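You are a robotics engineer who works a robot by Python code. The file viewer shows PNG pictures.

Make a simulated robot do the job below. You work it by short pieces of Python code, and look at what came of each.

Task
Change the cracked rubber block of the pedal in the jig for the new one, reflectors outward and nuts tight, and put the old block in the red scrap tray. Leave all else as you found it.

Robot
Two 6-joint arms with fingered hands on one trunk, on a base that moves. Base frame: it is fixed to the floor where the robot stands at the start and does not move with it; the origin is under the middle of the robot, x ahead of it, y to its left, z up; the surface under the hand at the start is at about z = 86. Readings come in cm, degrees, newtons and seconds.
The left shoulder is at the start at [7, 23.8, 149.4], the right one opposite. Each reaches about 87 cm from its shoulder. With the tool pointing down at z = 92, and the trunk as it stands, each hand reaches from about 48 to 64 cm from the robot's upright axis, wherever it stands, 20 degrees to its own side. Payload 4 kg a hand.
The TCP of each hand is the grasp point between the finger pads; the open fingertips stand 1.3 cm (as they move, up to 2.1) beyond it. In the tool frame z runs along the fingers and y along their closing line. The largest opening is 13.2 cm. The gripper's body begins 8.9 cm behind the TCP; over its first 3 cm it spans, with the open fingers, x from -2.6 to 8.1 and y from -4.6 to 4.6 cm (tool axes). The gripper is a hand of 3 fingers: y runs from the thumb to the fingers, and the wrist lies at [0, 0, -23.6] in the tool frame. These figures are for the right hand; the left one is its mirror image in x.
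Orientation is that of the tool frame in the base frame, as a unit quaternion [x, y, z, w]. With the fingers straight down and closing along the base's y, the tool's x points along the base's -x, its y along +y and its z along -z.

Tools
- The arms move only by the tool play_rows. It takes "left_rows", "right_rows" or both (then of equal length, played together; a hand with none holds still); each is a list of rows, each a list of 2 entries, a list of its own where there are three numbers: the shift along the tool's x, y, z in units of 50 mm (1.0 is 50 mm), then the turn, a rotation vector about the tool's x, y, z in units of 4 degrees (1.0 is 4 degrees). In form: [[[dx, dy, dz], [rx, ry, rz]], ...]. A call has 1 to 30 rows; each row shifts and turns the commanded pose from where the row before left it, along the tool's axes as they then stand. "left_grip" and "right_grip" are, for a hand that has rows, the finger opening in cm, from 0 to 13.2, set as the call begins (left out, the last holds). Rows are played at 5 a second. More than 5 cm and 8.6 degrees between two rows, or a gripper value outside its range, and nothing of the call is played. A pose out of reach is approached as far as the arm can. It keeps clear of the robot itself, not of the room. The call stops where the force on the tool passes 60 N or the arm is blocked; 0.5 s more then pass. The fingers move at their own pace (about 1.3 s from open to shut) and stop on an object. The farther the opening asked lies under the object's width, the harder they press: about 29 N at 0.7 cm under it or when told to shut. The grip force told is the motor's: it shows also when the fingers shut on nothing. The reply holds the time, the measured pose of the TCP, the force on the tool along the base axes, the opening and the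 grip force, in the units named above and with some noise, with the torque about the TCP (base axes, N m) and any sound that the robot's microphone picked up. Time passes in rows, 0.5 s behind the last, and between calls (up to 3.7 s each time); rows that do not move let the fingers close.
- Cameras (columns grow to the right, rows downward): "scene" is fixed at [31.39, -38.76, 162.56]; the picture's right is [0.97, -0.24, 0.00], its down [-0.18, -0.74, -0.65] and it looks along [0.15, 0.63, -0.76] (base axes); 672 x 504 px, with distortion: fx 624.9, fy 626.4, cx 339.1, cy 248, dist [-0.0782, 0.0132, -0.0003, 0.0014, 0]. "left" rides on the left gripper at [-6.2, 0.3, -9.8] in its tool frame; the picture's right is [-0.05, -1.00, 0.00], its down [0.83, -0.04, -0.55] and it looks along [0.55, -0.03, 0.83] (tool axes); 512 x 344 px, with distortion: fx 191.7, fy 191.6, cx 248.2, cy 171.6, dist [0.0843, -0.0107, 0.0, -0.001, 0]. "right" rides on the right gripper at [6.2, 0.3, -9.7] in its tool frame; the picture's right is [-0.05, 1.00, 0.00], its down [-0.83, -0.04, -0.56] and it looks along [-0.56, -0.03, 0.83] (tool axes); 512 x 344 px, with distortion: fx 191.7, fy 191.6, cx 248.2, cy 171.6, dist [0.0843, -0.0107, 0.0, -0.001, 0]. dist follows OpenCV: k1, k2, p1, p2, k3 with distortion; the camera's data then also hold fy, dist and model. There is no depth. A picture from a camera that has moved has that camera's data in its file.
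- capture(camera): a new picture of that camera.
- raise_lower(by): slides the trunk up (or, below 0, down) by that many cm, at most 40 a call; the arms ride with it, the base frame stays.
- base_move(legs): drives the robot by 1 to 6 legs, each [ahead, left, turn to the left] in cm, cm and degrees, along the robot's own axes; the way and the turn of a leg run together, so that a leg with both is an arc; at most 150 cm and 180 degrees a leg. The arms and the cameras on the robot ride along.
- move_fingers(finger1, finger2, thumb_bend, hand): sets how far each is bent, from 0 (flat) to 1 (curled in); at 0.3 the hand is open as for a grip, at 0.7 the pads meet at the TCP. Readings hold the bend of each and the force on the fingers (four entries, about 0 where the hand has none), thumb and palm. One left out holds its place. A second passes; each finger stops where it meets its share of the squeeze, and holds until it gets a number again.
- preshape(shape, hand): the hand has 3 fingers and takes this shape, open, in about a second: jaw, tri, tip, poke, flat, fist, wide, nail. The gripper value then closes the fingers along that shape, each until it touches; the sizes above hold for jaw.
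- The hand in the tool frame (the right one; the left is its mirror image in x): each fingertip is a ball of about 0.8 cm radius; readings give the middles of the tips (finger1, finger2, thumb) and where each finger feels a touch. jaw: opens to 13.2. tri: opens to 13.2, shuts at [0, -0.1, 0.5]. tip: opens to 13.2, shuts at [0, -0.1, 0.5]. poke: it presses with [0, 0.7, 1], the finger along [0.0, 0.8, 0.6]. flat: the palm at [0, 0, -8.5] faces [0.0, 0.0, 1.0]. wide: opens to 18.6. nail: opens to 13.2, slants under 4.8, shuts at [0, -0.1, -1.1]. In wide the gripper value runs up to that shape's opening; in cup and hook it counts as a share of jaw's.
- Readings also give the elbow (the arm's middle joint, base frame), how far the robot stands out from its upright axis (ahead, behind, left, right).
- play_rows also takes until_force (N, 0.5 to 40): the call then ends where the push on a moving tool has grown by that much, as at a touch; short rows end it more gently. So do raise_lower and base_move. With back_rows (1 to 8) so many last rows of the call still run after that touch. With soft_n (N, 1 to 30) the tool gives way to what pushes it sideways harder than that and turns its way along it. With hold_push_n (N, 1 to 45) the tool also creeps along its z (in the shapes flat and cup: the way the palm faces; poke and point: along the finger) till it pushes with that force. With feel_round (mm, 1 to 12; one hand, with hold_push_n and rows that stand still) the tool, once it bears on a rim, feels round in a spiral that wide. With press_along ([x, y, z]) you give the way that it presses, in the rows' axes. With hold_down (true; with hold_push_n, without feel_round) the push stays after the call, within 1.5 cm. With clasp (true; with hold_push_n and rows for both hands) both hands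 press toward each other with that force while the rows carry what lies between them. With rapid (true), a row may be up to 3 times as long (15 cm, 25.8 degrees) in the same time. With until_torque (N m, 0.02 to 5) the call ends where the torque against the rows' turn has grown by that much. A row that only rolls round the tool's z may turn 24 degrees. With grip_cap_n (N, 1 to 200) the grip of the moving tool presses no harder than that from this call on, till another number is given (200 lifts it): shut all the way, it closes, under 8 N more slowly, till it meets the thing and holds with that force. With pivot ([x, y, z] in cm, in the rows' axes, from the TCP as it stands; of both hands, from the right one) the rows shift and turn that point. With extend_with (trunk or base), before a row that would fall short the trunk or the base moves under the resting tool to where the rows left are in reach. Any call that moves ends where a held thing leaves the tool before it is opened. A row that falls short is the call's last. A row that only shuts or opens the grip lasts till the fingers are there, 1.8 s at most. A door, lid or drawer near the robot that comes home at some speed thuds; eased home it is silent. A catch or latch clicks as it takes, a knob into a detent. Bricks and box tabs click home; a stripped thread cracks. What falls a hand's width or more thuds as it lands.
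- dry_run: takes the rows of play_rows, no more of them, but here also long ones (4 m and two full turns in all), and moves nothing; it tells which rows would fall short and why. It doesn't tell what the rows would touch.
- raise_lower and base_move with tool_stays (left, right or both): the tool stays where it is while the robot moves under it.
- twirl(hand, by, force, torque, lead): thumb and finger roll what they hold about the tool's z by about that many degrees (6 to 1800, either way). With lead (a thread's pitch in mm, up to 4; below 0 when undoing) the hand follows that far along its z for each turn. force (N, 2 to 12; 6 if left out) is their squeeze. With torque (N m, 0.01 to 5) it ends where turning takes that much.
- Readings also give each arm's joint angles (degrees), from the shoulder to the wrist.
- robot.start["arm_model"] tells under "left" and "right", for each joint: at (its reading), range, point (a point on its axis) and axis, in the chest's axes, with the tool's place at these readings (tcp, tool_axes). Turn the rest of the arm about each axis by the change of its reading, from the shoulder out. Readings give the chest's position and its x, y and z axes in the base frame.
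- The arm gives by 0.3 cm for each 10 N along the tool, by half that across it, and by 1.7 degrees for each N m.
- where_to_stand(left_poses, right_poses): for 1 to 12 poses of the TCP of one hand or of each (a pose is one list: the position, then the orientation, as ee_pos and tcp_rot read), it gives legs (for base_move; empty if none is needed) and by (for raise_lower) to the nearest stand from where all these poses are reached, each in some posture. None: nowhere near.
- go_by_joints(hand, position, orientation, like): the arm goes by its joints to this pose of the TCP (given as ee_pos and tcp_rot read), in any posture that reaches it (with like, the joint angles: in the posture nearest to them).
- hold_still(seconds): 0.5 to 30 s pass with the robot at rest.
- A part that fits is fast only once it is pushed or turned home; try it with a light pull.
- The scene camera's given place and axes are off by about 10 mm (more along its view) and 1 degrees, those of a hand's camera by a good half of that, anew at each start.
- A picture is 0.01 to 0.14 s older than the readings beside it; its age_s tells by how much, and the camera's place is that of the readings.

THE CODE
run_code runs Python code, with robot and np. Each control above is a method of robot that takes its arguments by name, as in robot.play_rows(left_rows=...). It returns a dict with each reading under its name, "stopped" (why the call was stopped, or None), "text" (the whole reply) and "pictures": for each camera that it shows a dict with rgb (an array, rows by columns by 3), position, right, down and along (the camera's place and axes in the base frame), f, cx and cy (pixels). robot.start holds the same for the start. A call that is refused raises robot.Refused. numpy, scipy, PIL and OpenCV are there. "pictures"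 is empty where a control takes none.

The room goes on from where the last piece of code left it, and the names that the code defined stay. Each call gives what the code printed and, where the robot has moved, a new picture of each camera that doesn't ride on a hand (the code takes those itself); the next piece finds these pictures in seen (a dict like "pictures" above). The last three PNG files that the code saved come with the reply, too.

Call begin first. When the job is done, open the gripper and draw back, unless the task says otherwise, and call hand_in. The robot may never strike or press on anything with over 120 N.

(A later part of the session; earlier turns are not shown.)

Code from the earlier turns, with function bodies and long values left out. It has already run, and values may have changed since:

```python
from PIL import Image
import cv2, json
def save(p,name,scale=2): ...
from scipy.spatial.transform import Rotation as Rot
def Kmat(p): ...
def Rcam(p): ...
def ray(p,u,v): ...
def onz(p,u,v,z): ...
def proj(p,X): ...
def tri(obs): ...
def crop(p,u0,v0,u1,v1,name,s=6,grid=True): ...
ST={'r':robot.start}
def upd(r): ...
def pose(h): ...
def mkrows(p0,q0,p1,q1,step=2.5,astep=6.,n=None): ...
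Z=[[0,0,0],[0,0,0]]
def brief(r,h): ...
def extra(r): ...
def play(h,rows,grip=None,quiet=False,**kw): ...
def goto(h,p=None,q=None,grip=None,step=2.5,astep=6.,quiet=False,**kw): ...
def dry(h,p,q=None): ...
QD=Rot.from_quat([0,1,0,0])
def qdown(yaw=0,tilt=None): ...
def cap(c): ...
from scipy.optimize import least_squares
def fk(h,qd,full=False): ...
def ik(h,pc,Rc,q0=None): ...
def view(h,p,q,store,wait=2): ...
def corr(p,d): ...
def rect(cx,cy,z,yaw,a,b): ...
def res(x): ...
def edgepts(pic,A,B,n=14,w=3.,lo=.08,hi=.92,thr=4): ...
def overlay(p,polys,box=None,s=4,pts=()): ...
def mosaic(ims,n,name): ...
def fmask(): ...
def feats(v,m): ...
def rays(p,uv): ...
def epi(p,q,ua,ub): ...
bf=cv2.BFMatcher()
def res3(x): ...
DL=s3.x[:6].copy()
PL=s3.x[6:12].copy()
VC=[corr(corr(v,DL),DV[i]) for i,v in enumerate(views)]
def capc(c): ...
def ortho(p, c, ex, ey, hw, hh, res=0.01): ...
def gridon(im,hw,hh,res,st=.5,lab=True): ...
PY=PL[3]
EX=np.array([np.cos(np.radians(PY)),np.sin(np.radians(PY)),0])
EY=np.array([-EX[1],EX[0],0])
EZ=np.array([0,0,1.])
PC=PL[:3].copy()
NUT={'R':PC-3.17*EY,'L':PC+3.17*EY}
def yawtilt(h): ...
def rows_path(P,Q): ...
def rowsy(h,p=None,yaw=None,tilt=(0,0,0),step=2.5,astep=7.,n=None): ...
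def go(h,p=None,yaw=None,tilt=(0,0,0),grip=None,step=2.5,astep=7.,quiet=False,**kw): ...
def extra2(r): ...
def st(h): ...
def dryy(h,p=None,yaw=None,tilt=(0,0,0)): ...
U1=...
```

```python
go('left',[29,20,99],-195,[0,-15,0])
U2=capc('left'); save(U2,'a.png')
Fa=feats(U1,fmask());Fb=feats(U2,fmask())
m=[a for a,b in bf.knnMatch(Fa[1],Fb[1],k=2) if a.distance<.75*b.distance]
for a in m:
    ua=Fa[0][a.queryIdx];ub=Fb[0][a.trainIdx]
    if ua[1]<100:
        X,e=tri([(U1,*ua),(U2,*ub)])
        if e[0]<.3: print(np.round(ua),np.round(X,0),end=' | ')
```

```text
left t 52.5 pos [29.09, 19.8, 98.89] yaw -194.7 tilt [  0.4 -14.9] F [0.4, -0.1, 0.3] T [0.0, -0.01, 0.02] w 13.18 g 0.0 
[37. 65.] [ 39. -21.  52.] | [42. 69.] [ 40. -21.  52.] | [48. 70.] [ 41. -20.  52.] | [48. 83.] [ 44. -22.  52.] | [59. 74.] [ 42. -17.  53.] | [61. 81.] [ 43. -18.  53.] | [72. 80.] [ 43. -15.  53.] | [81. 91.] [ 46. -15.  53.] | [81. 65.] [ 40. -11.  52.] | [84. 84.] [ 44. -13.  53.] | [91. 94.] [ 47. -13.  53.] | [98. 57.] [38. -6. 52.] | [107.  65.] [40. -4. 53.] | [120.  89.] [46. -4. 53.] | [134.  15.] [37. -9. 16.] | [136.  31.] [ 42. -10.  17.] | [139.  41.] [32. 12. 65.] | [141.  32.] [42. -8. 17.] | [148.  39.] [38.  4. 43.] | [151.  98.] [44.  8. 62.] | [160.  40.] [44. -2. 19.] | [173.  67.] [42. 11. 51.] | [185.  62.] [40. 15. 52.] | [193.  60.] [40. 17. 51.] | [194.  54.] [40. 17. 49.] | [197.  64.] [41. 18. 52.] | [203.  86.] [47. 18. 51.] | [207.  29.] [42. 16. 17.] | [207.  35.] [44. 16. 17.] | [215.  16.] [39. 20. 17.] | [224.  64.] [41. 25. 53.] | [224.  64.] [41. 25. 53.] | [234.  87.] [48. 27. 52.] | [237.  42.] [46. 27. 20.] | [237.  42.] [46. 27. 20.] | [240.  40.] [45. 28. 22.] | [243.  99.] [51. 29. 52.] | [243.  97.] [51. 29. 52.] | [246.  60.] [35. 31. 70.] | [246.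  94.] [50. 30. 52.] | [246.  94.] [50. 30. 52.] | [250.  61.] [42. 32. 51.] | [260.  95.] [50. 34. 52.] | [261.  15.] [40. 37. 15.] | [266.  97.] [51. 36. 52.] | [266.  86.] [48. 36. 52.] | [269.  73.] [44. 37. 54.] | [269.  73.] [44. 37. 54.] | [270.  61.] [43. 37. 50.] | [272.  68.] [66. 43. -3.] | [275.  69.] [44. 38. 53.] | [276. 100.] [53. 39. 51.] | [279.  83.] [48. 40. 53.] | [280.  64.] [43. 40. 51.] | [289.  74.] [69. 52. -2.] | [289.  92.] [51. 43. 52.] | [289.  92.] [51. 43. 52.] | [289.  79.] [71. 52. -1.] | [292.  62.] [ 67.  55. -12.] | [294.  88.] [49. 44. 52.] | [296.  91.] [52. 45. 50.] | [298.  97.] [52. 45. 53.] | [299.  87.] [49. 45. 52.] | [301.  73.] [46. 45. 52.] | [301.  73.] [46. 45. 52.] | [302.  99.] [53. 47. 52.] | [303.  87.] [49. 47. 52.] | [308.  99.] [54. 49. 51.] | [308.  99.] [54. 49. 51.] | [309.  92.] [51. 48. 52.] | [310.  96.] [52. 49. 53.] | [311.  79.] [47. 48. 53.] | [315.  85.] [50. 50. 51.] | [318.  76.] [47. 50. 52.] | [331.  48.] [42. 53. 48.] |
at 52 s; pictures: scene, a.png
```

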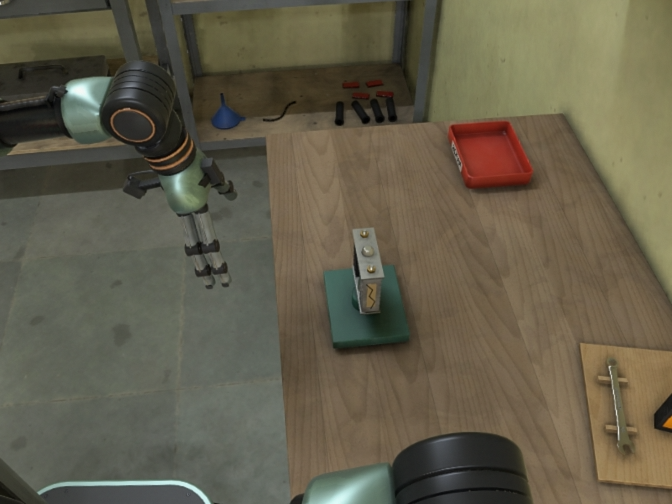

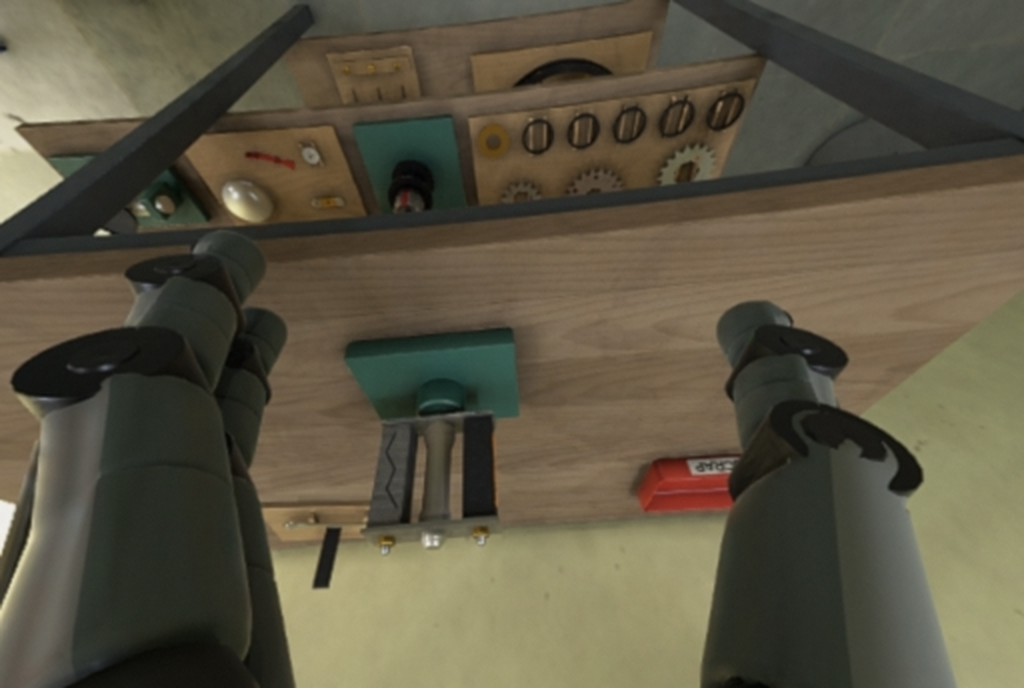

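```python
go('left',[34,24,104],-188,[0,-15,0])
go('left',[47.3,12,105],-96.1)
ims=[]
for sh in ('tip','nail'):
    r=upd(robot.preshape(shape=sh,hand='left'))
    for g in (2.2,1.0):
        r=play('left',[Z]*3,g,quiet=True); print(sh,g,r['left_width'],r['left_fingertips'],r['left_bend'])
        p=capc('left'); ims.append(cv2.resize(p['rgb'][60:300,130:370],None,fx=3,fy=3,interpolation=cv2.INTER_CUBIC))
mosaic(ims,2,'a.png')
S1=cap('scene'); crop(S1,570,335,672,495,'b.png',6)
```

```text
left t 53.8 pos [33.81, 24.18, 104.1] yaw -188.0 tilt [ -0.1 -15.1] F [0.7, 0.4, 0.1] T [0.0, -0.02, -0.03] w 13.18 g 0.0 
left t 57.6 pos [47.27, 12.05, 104.95] yaw -96.3 tilt [0.2 0.2] F [-0.2, 0.0, 0.4] T [0.0, -0.01, 0.0] w 13.18 g 0.0 
tip 2.2 2.27 [[-1.19, 1.85, 0.46], [1.19, 1.74, 0.52], [-0.01, -1.97, 0.42]] [0.64, 0.64, 0.63]
tip 1.0 0.96 [[-1.11, 1.1, 0.5], [1.17, 1.23, 0.56], [0.03, -1.43, 0.43]] [0.68, 0.68, 0.67]
nail 2.2 2.13 [[-1.2, 1.89, -1.08], [1.15, 1.89, -1.2], [0.1, -1.96, -1.19]] [0.69, 0.69, 0.53]
nail 1.0 0.96 [[-1.17, 1.32, -1.09], [1.19, 1.18, -1.01], [0.05, -1.43, -1.17]] [0.72, 0.72, 0.57]
at 68 s; pictures: scene, a.png, b.png
```

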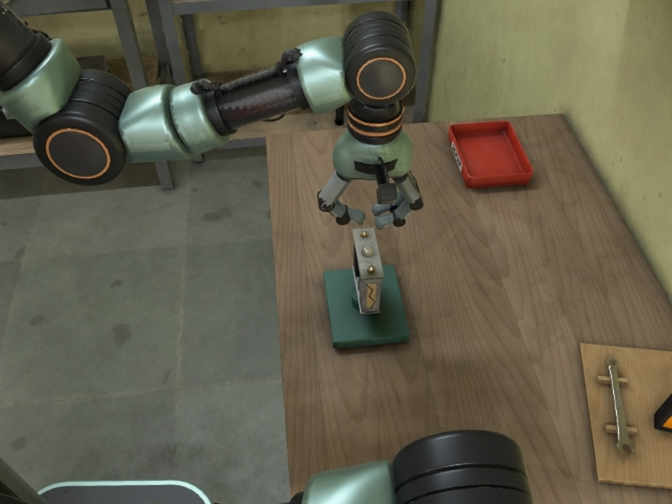

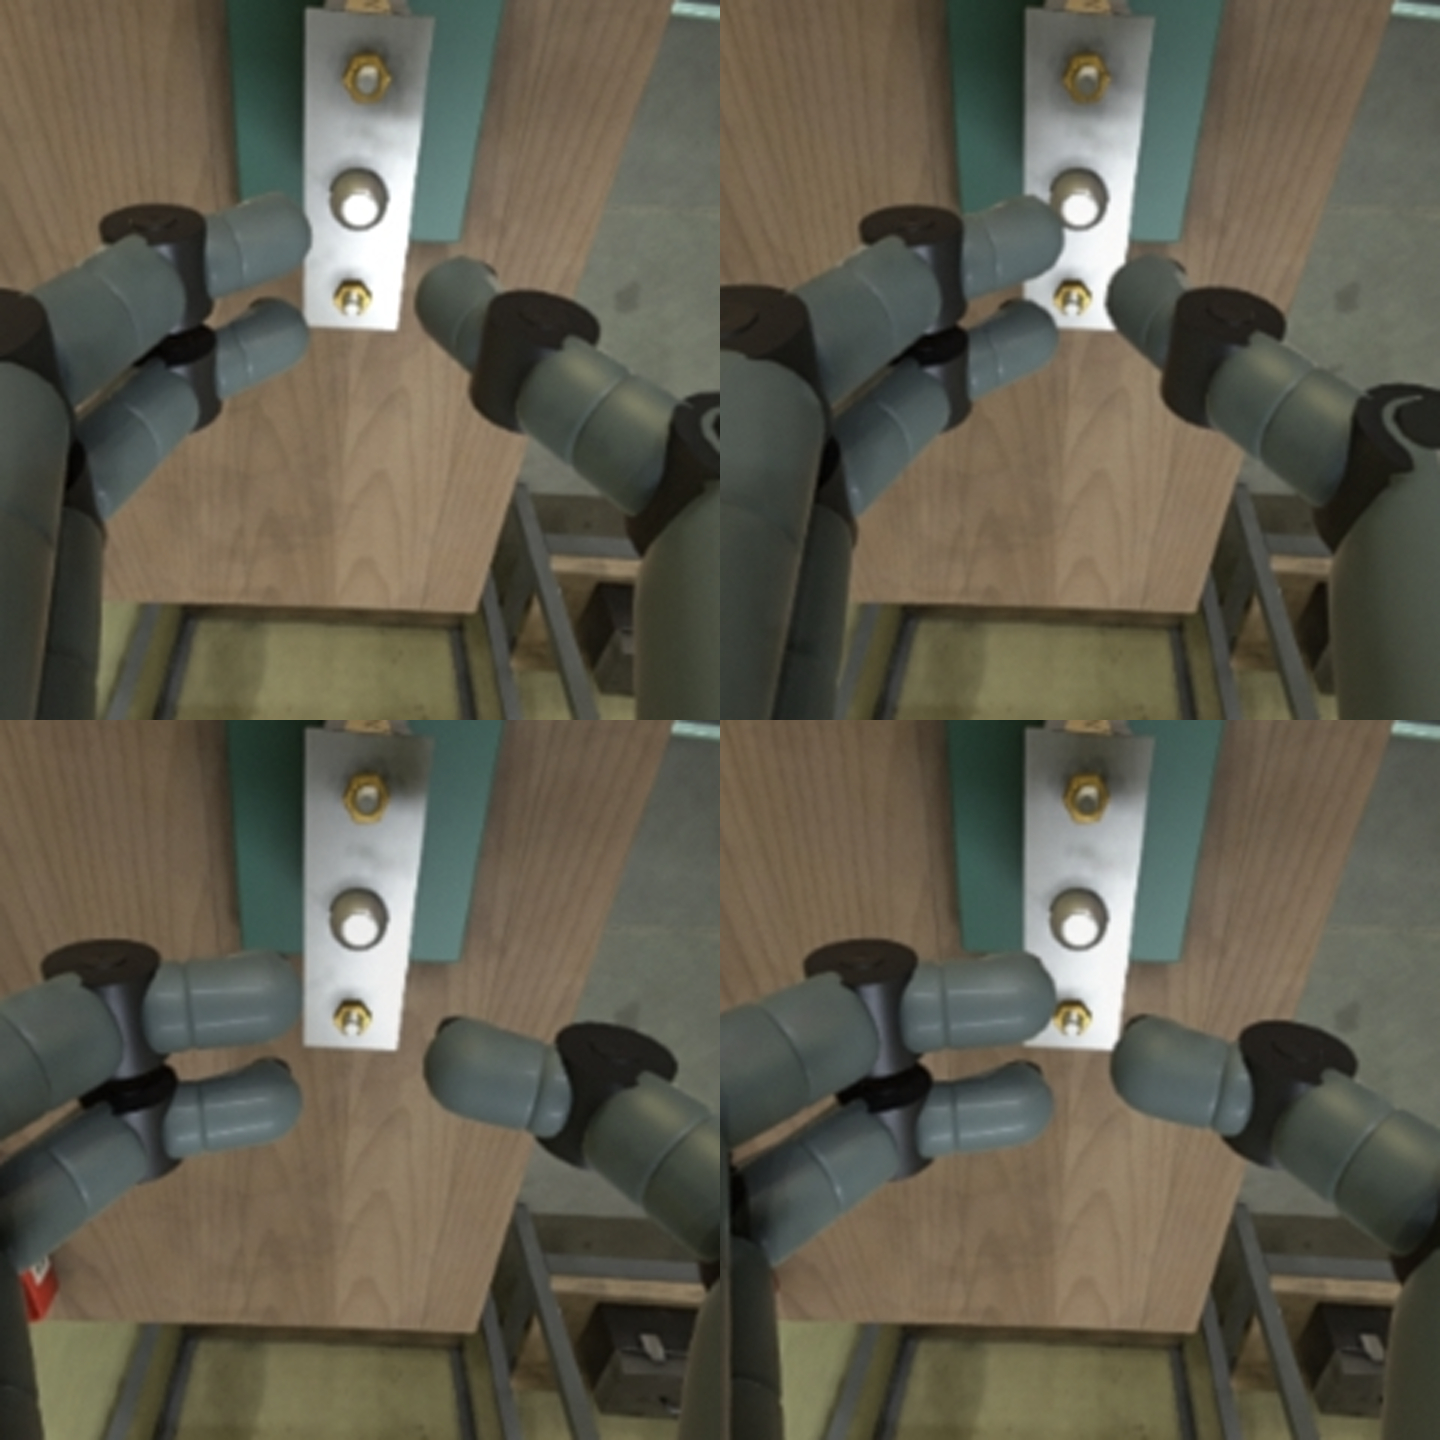

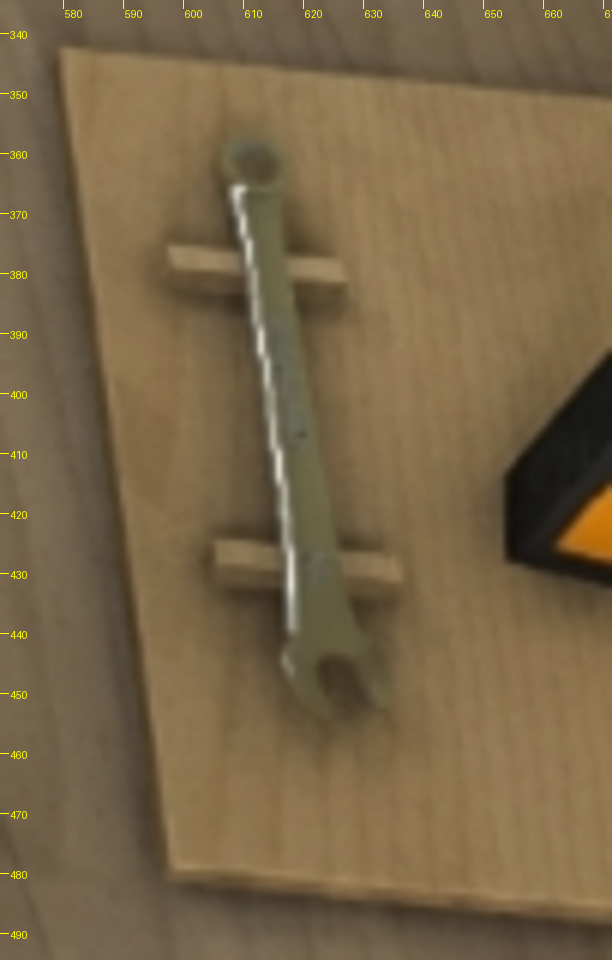

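```python
ims=[]
for sh in ('nail','tip'):
    r=play('left',[Z]*2,2.0,quiet=True)
    r=upd(robot.preshape(shape=sh,hand='left'))
    for g in (0.4,0.0):
        r=play('left',[Z]*6,g,quiet=True); print(sh,g,r['left_width'],r['left_grip_force'],r['left_fingertips'],r['left_bend'],r['left_finger forces']); extra2(r)
        p=capc('left'); ims.append(cv2.resize(p['rgb'][100:220,190:310],None,fx=5,fy=5,interpolation=cv2.INTER_CUBIC))
mosaic(ims,2,'a.png')
print(r['text'])
```

```text
nail 0.4 0.47 0.0 [[-1.22, 1.03, -1.11], [1.16, 0.95, -1.08], [0.03, -1.12, -1.26]] [0.74, 0.74, 0.88] [0.0, 0.1, 0.0, 0.0, 0.1, 0.1]
nail 0.0 0.0 29.0 [[-1.12, 0.18, -1.22], [1.23, 0.14, -1.14], [-0.02, -0.17, -1.42]] [0.77, 0.77, 0.89] [0.0, 0.0, 0.0, 0.0, 0.0, 0.0]
tip 0.4 0.47 0.1 [[-1.16, 1.03, 0.5], [1.2, 0.98, 0.58], [0.04, -1.12, 0.41]] [0.69, 0.69, 0.69] [0.1, 0.0, 0.0, 0.0, 0.0, 0.0]
tip 0.0 0.0 29.3 [[-1.26, 0.08, 0.24], [1.19, 0.15, 0.34], [-0.01, 0.13, 0.12]] [0.73, 0.73, 0.72] [0.0, 0.0, 0.0, 0.1, 0.0, 0.1]
time_s: 87.1
left_ee_pos: [47.46, 11.97, 104.87]
left_tcp_rot: [0.746, 0.666, 0.002, -0.002]
left_contact_force: [0.3, -0.8, -0.4]
left_mean force: [-0.16, 0.0, -0.19]
left_wrist_torque: [-0.02, 0.0, 0.01]
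left_width: 0.0
left_grip_force: 29.3
left_shape: tip
left_bend: [0.73, 0.73, 0.72]
left_finger forces: [0.0, 0.0, 0.0, 0.1, 0.0, 0.1]
left_fingertips: [[-1.26, 0.08, 0.24], [1.19, 0.15, 0.34], [-0.01, 0.13, 0.12]]
left_joint angles: [22.4, -2.3, 0.0, 87.2, -2.5, -109.5, 4.6]
left_elbow: [16.94, 17.8, 120.92]
right_ee_pos: [39.91, -31.72, 107.06]
right_tcp_rot: [0.58, 0.815, 0.0, 0.002]
right_contact_force: [-0.4, 0.4, -1.0]
right_mean force: [-0.1, -0.04, 0.15]
right_wrist_torque: [0.04, 0.0, 0.01]
right_width: 13.19
right_grip_force: 0.1
right_shape: jaw
right_bend: [0.3, 0.3, 0.3]
right_finger forces: [0.1, 0.0, 0.0, 0.0, 0.1, 0.0]
right_fingertips: [[1.19, 7.34, 0.48], [-1.2, 7.47, 0.48], [0.0, -7.52, 0.4]]
right_joint angles: [24.9, -2.8, 0.0, 87.4, -2.7, -111.9, -29.9]
right_elbow: [9.57, -26.11, 122.01]
left joints allow a turn about the tool's z of: [170.0, -160.0]
trunk travel left (down, up): [-94.0, 0.0]
robot x, y, heading: [-8.95, -0.02, -10.9]
stands out: [62.1, 26.3, 29.5, 29.5]
chest position: [-8.57, 0.05, 149.44]
chest axes: [[0.9819, -0.1893, -0.0028], [0.1893, 0.9819, 0.0], [0.0027, -0.0005, 1.0]]
at 87 s; pictures: scene, a.png
```

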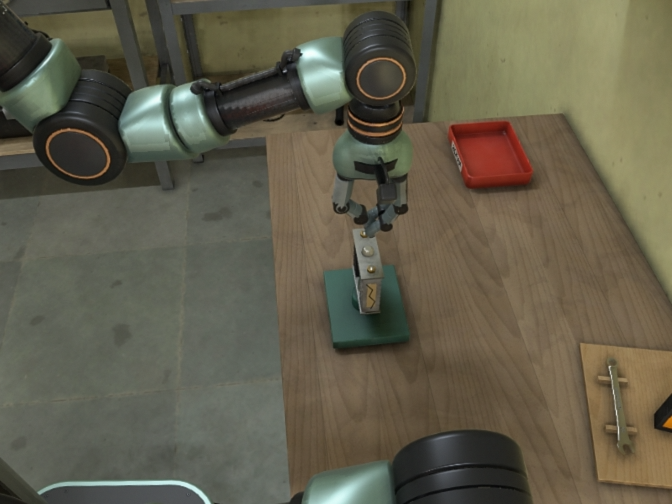

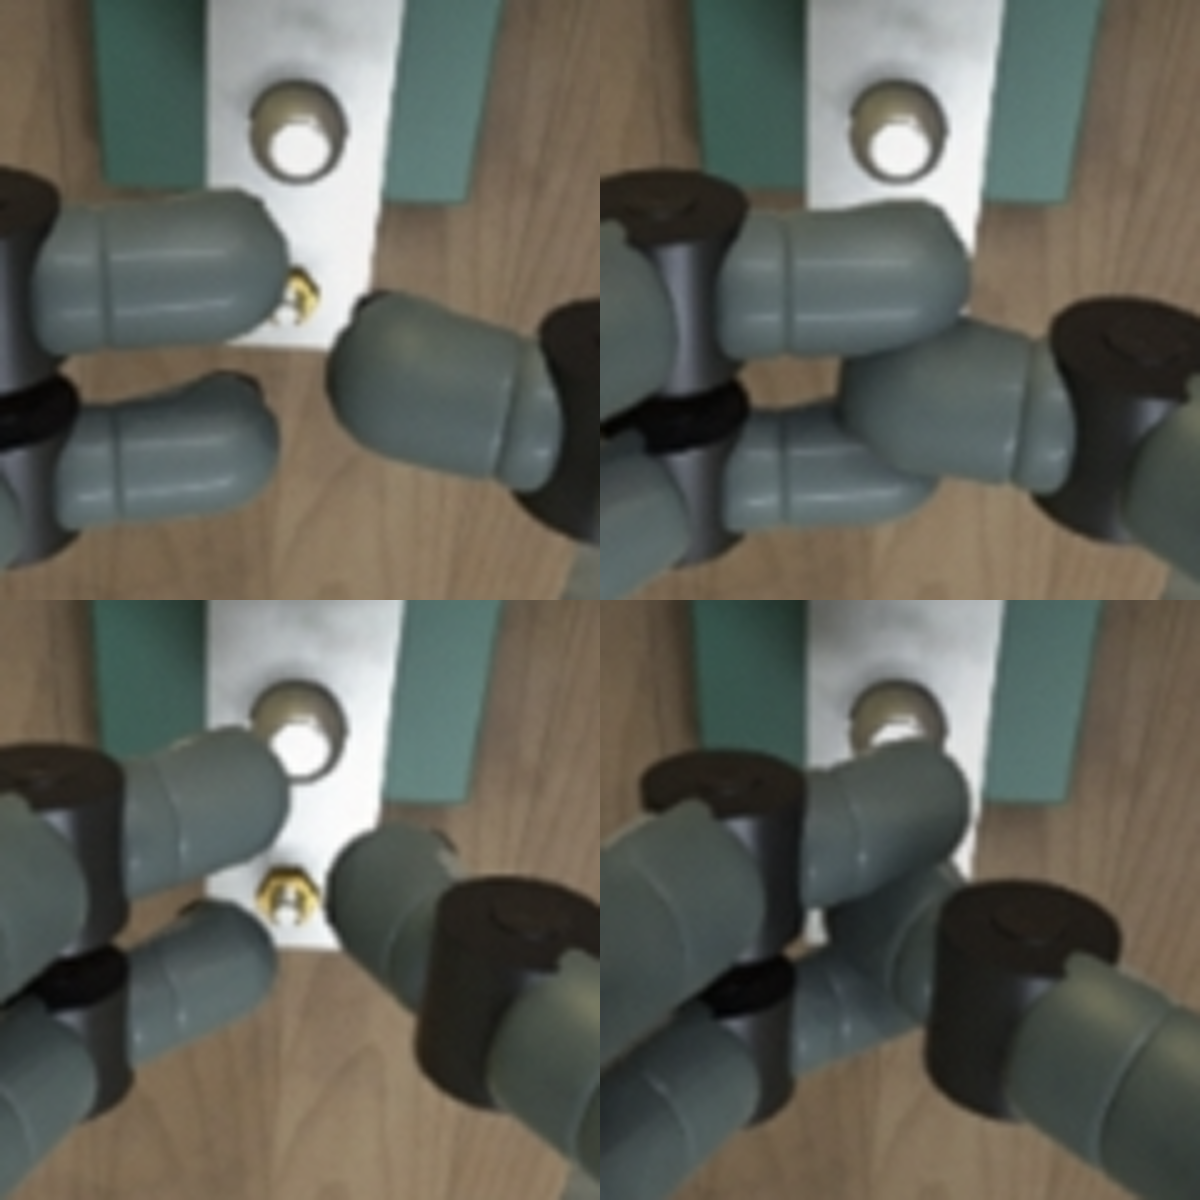

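```python
play('left',[Z]*3,2.4,quiet=True)
def fitplate(pc,PLx=None):
    # shift of the plate (dx,dy) as seen in this picture
    PLx=PL if PLx is None else PLx
    P=rect(*PLx); e=[]
    for k in range(4):
        for t,uv,nr in edgepts(pc,P[k],P[(k+1)%4],n=14 if k%2==0 else 6,w=3,thr=8): e.append((k,t,*uv,*nr))
    e=np.array(e);k=e[:,0].astype(int); Xs=P[k]+(P[(k+1)%4]-P[k])*e[:,1:2]
    f=lambda x:((proj(pc,Xs+[x[0],x[1],0])-e[:,2:4])*e[:,4:6]).sum(1)
    s=least_squares(f,[0,0],loss='cauchy',f_scale=.4); return s.x
for i in range(8):
    r=play('left',[Z]*2,quiet=True); p=cap('left'); y,t=yawtilt('left')
    g=cv2.cvtColor(p['rgb'],cv2.COLOR_RGB2GRAY)[50:130,220:285].astype(np.float32)
    if i==0:g0=g
    print(r['left_ee_pos'],round(y,2),t[:2],p['position'],np.round(cv2.phaseCorrelate(g0,g)[0],2),fitplate(corr(p,DL)),r['chest position'])
```

```text
[47.46, 11.97, 104.87] -96.49 [ 0.32 -0.02] [ 47.2    5.6  114.57] [0. 0.] [0.07 0.03] [-8.57, 0.05, 149.44]
[47.46, 11.97, 104.87] -96.49 [ 0.32 -0.02] [ 47.2    5.6  114.57] [-0.02 -0.01] [0.07 0.03] [-8.57, 0.05, 149.44]
[47.47, 11.97, 104.87] -96.49 [ 0.32 -0.02] [ 47.2    5.6  114.57] [ 0.01 -0.01] [0.07 0.03] [-8.57, 0.05, 149.44]
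[47.46, 11.97, 104.87] -96.49 [ 0.32 -0.02] [ 47.2    5.6  114.57] [ 0.   -0.02] [0.07 0.03] [-8.57, 0.05, 149.44]
[47.46, 11.97, 104.87] -96.49 [ 0.32 -0.02] [ 47.2    5.6  114.57] [-0.04  0.01] [0.07 0.03] [-8.57, 0.05, 149.44]
[47.46, 11.97, 104.87] -96.49 [ 0.32 -0.02] [ 47.2    5.6  114.57] [-0.05 -0.02] [0.07 0.03] [-8.57, 0.05, 149.44]
[47.47, 11.97, 104.87] -96.49 [ 0.32 -0.02] [ 47.2    5.6  114.57] [-0.02 -0.01] [0.07 0.03] [-8.57, 0.05, 149.44]
[47.46, 11.97, 104.87] -96.49 [ 0.32 -0.02] [ 47.2    5.6  114.57] [-0.01 -0.05] [0.07 0.03] [-8.57, 0.05, 149.44]
at 93 s; pictures: scene
```

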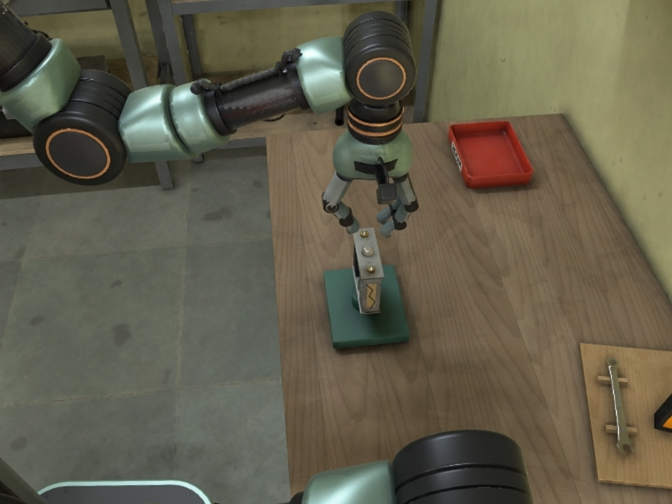

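```python
def camfix(pc,PLx=None,w=3,thr=8,verbose=False,mask=None):
    # refine the camera pose by the plate's edges, with the readings as a prior
    PLx=PL if PLx is None else PLx
    P=rect(*PLx); d=np.zeros(6)
    for ww in (w,1.5):
        q=corr(pc,d); e=[]
        for k in range(4):
            for t,uv,nr in edgepts(q,P[k],P[(k+1)%4],n=20 if k%2==0 else 8,w=ww,thr=thr): e.append((k,t,*uv,*nr))
        e=np.array(e);k=e[:,0].astype(int); Xs=P[k]+(P[(k+1)%4]-P[k])*e[:,1:2]
        f=lambda x:np.r_[((proj(corr(pc,x),Xs)-e[:,2:4])*e[:,4:6]).sum(1),x[:3]/.25,x[3:]/.4]
        s=least_squares(f,d,loss='cauchy',f_scale=.4); d=s.x
    if verbose: print('camfix',d,'inl',int((np.abs(s.fun[:-6])<.6).sum()),'of',len(e))
    return corr(pc,d)
def look(h='left',fix=True,verbose=False,PLx=None):
    pc=capc(h); p,q=pose(h)
    Rm=Rcam(pc); tc=Rm.T@(p-pc['position']); Rt=Rm.T@q.as_matrix()
    pf=camfix(pc,PLx,verbose=verbose) if fix else pc
    Rf=Rcam(pf); pf['tcp']=pf['position']+Rf@tc; pf['q']=Rot.from_matrix(Rf@Rt); pf['tcp_read']=p; pf['r']=ST['r']
    return pf
def shift(h,d,n=None,grip=None,quiet=True,tail=0,**kw):
    p,q=pose(h); d=np.array(d,float); n=n or max(1,int(np.ceil(np.linalg.norm(d)/1.0)))
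    s=q.inv().apply(d/n)/5
    return play(h,[[[float(a) for a in s],[0,0,0]]]*n+[Z]*tail,grip,quiet=quiet,**kw)
def zoom(p,X,hw=45,s=6,pts=(),polys=()):
    c=proj(p,X)[0]; box=(int(c[0])-hw,int(c[1])-hw,int(c[0])+hw,int(c[1])+hw)
    return overlay(p,polys,box,s,pts)
go('left',NUT['R']+[0,0,2.8],PY,grip=1.8)
for i in range(3):
    pf=look(verbose=True); e=NUT['R']+[0,0,2.8]-pf['tcp']; print('err',e, 'read',pf['tcp_read'])
    if np.linalg.norm(e[:2])<.04: break
    shift('left',[e[0],e[1],0],tail=1)
Image.fromarray(zoom(pf,NUT['R'],80,5,pts=[NUT['R']+[0,0,.95]],polys=[rect(*PL)])).save('a.png')
```

```text
left t 95.5 pos [47.18, 8.7, 101.51] yaw -5.8 tilt [-0.  -0.1] F [-0.4, 0.5, -0.8] T [0.0, -0.01, -0.02] w 1.83 g 0.1 
camfix [ 0.02 -0.06 -0.04 -0.01  0.05 -0.01] inl 35 of 39
err [-0.01  0.12  0.03] read [ 47.18   8.7  101.51]
camfix [ 0.02  0.02 -0.04 -0.09  0.06  0.01] inl 38 of 41
err [ 0.06  0.01 -0.01] read [ 47.19   8.81 101.49]
camfix [-0.09 -0.02 -0.22  0.02 -0.03 -0.24] inl 28 of 34
err [-0.17 -0.12 -0.16] read [ 47.26   8.82 101.53]
at 97 s; pictures: scene, a.png
```

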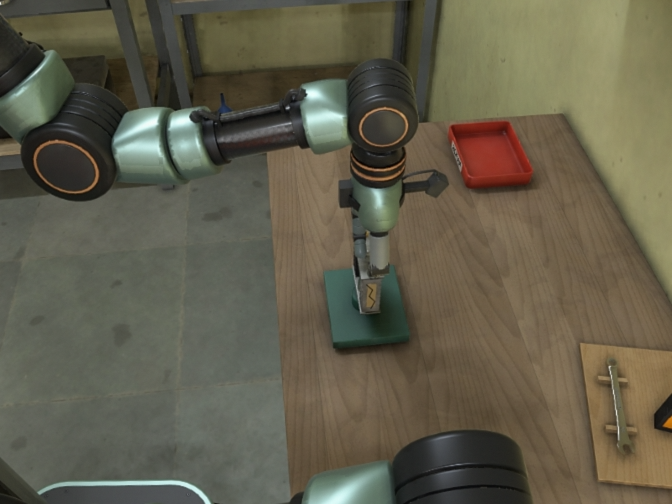

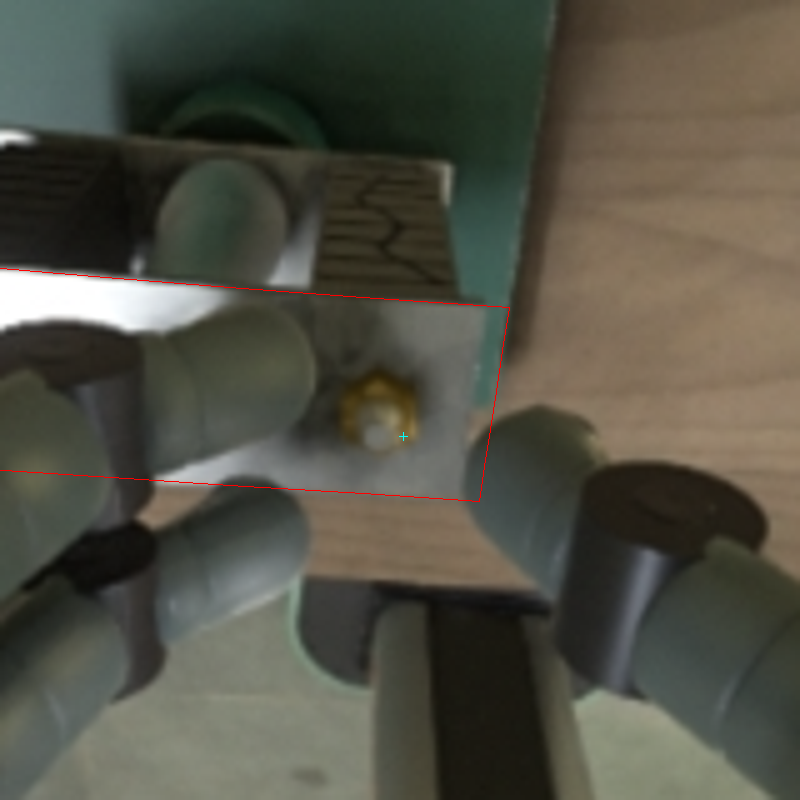

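```python
pa=look(fix=False); print(pa['tcp'],pa['age_s'])
ims=[zoom(pa,PC,100,4,pts=[NUT['R']+[0,0,.95]],polys=[rect(*PL)]), zoom(pf,PC,100,4,pts=[NUT['R']+[0,0,.95]],polys=[rect(*PL)])]
mosaic(ims,2,'a.png')
S2=cap('scene')
mosaic([cv2.resize(s['rgb'][215:360,310:420],None,fx=5,fy=5,interpolation=cv2.INTER_CUBIC) for s in (S1,S2)],2,'b.png')
```

```text
[ 47.05   8.95 101.53] 0.028
at 97 s; pictures: a.png, b.png
```

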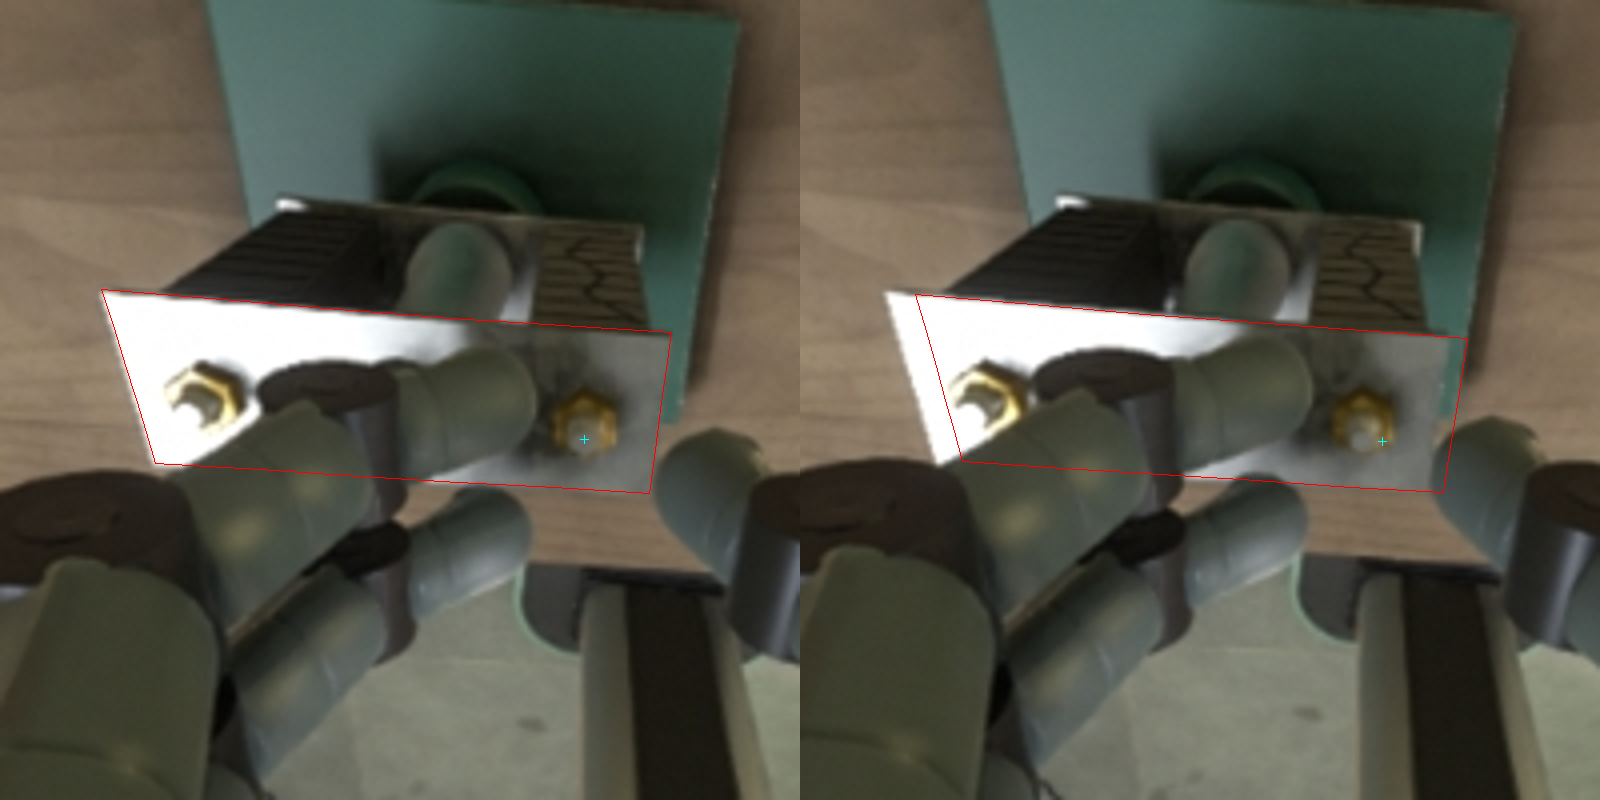

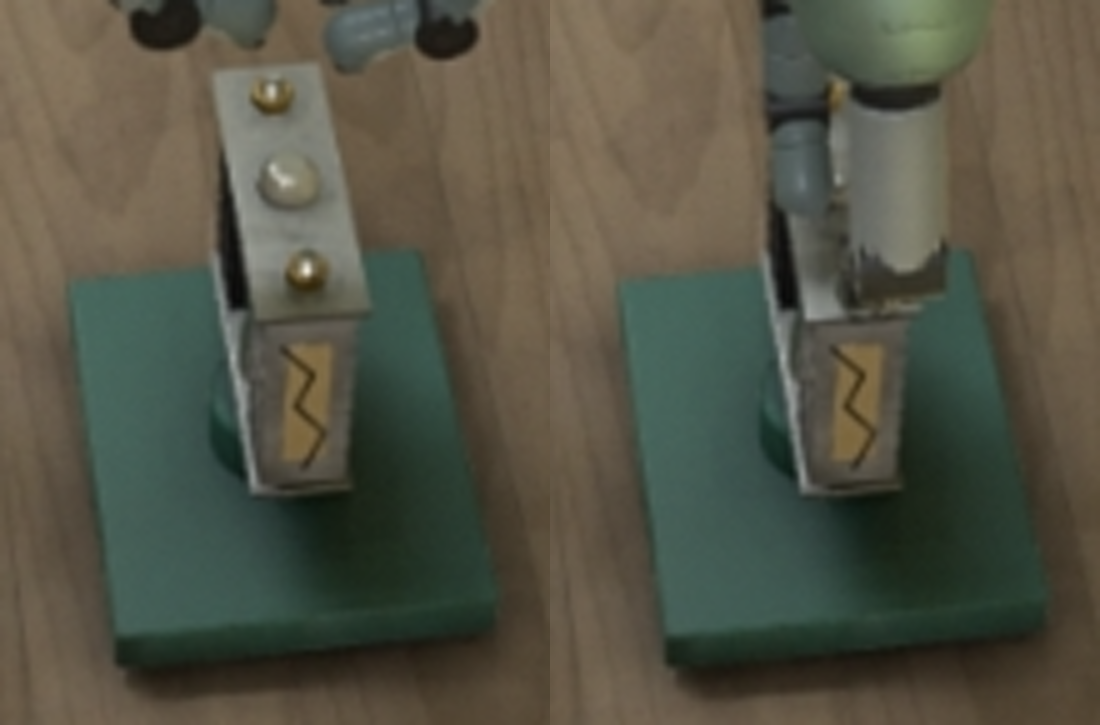

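```python
for p in (pf,pa):
    print(p['position'],np.round(p['right'],4)*100,np.round(p['along'],4)*100,p['tcp'],p['tcp_read'],p['r']['left_tcp_rot'],p['r']['time_s'],p['r']['left_joint angles'],p['r']['chest position'],p['age_s'],proj(p,NUT['R']))
mosaic([cv2.resize(p['rgb'][100:220,190:310],None,fx=5,fy=5,interpolation=cv2.INTER_CUBIC) for p in (pf,pa)],2,'a.png')
raw=cap('left');print(raw['position'],raw['right']*100,raw['along']*100)
```

```text
[ 53.48   8.74 111.25] [ -3.92 -99.92  -1.18] [-56.62   3.2  -82.36] [ 47.41   8.91 101.7 ] [ 47.26   8.82 101.53] [0.051, 0.999, 0.001, 0.001] 96.5 [22.1, -6.4, 0.0, 81.1, -6.0, -103.0, 96.0] [-8.57, 0.03, 149.44] 0.029 [[253.02 144.49]]
[ 53.11   8.41 111.11] [ -4.34 -99.9   -0.77] [-56.54   3.09 -82.42] [ 47.05   8.95 101.53] [ 47.05   8.95 101.53] [0.051, 0.999, 0.001, 0.001] 97.0 [21.7, -6.5, 0.0, 81.6, -6.2, -103.1, 96.0] [-8.58, 0.04, 149.44] 0.028 [[247.84 141.06]]
[ 53.34   8.31 111.22] [ -5.14 -99.87   0.01] [-55.35   2.84 -83.24]
at 97 s; pictures: a.png
```

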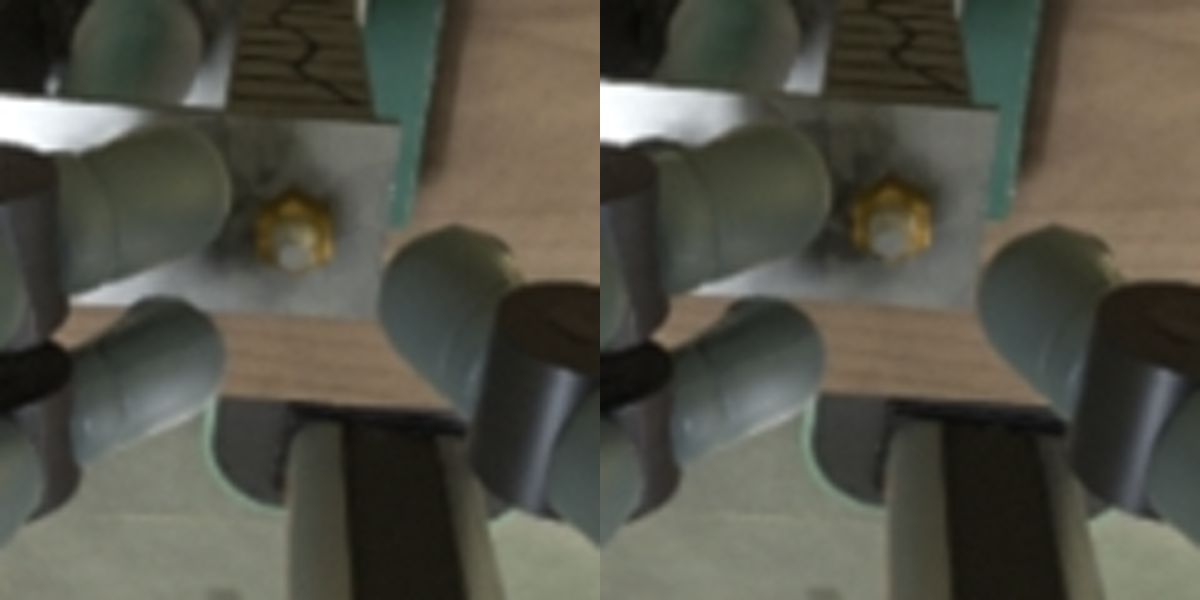

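```python
ims=[]
for z in (87.0,87.6):
    im=np.median([ortho(v,[PC[0],PC[1],z],-EY,EX,9,7,.025).astype(float) for v in VC],0).astype(np.uint8)
    ims.append(gridon(im,9,7,.025,st=1))
U2c=U2
ims.append(gridon(ortho(U2,PC-1.3*EX-5*EZ,-EY,EZ,9,7,.025),9,7,.025,st=1))
ims.append(gridon(ortho(U2,np.array([PC[0],PC[1],87])-5.5*EX,-EY,EZ,9,7,.025),9,7,.025,st=1))
mosaic(ims,2,'a.png')
```

```text
at 97 s; pictures: a.png
```

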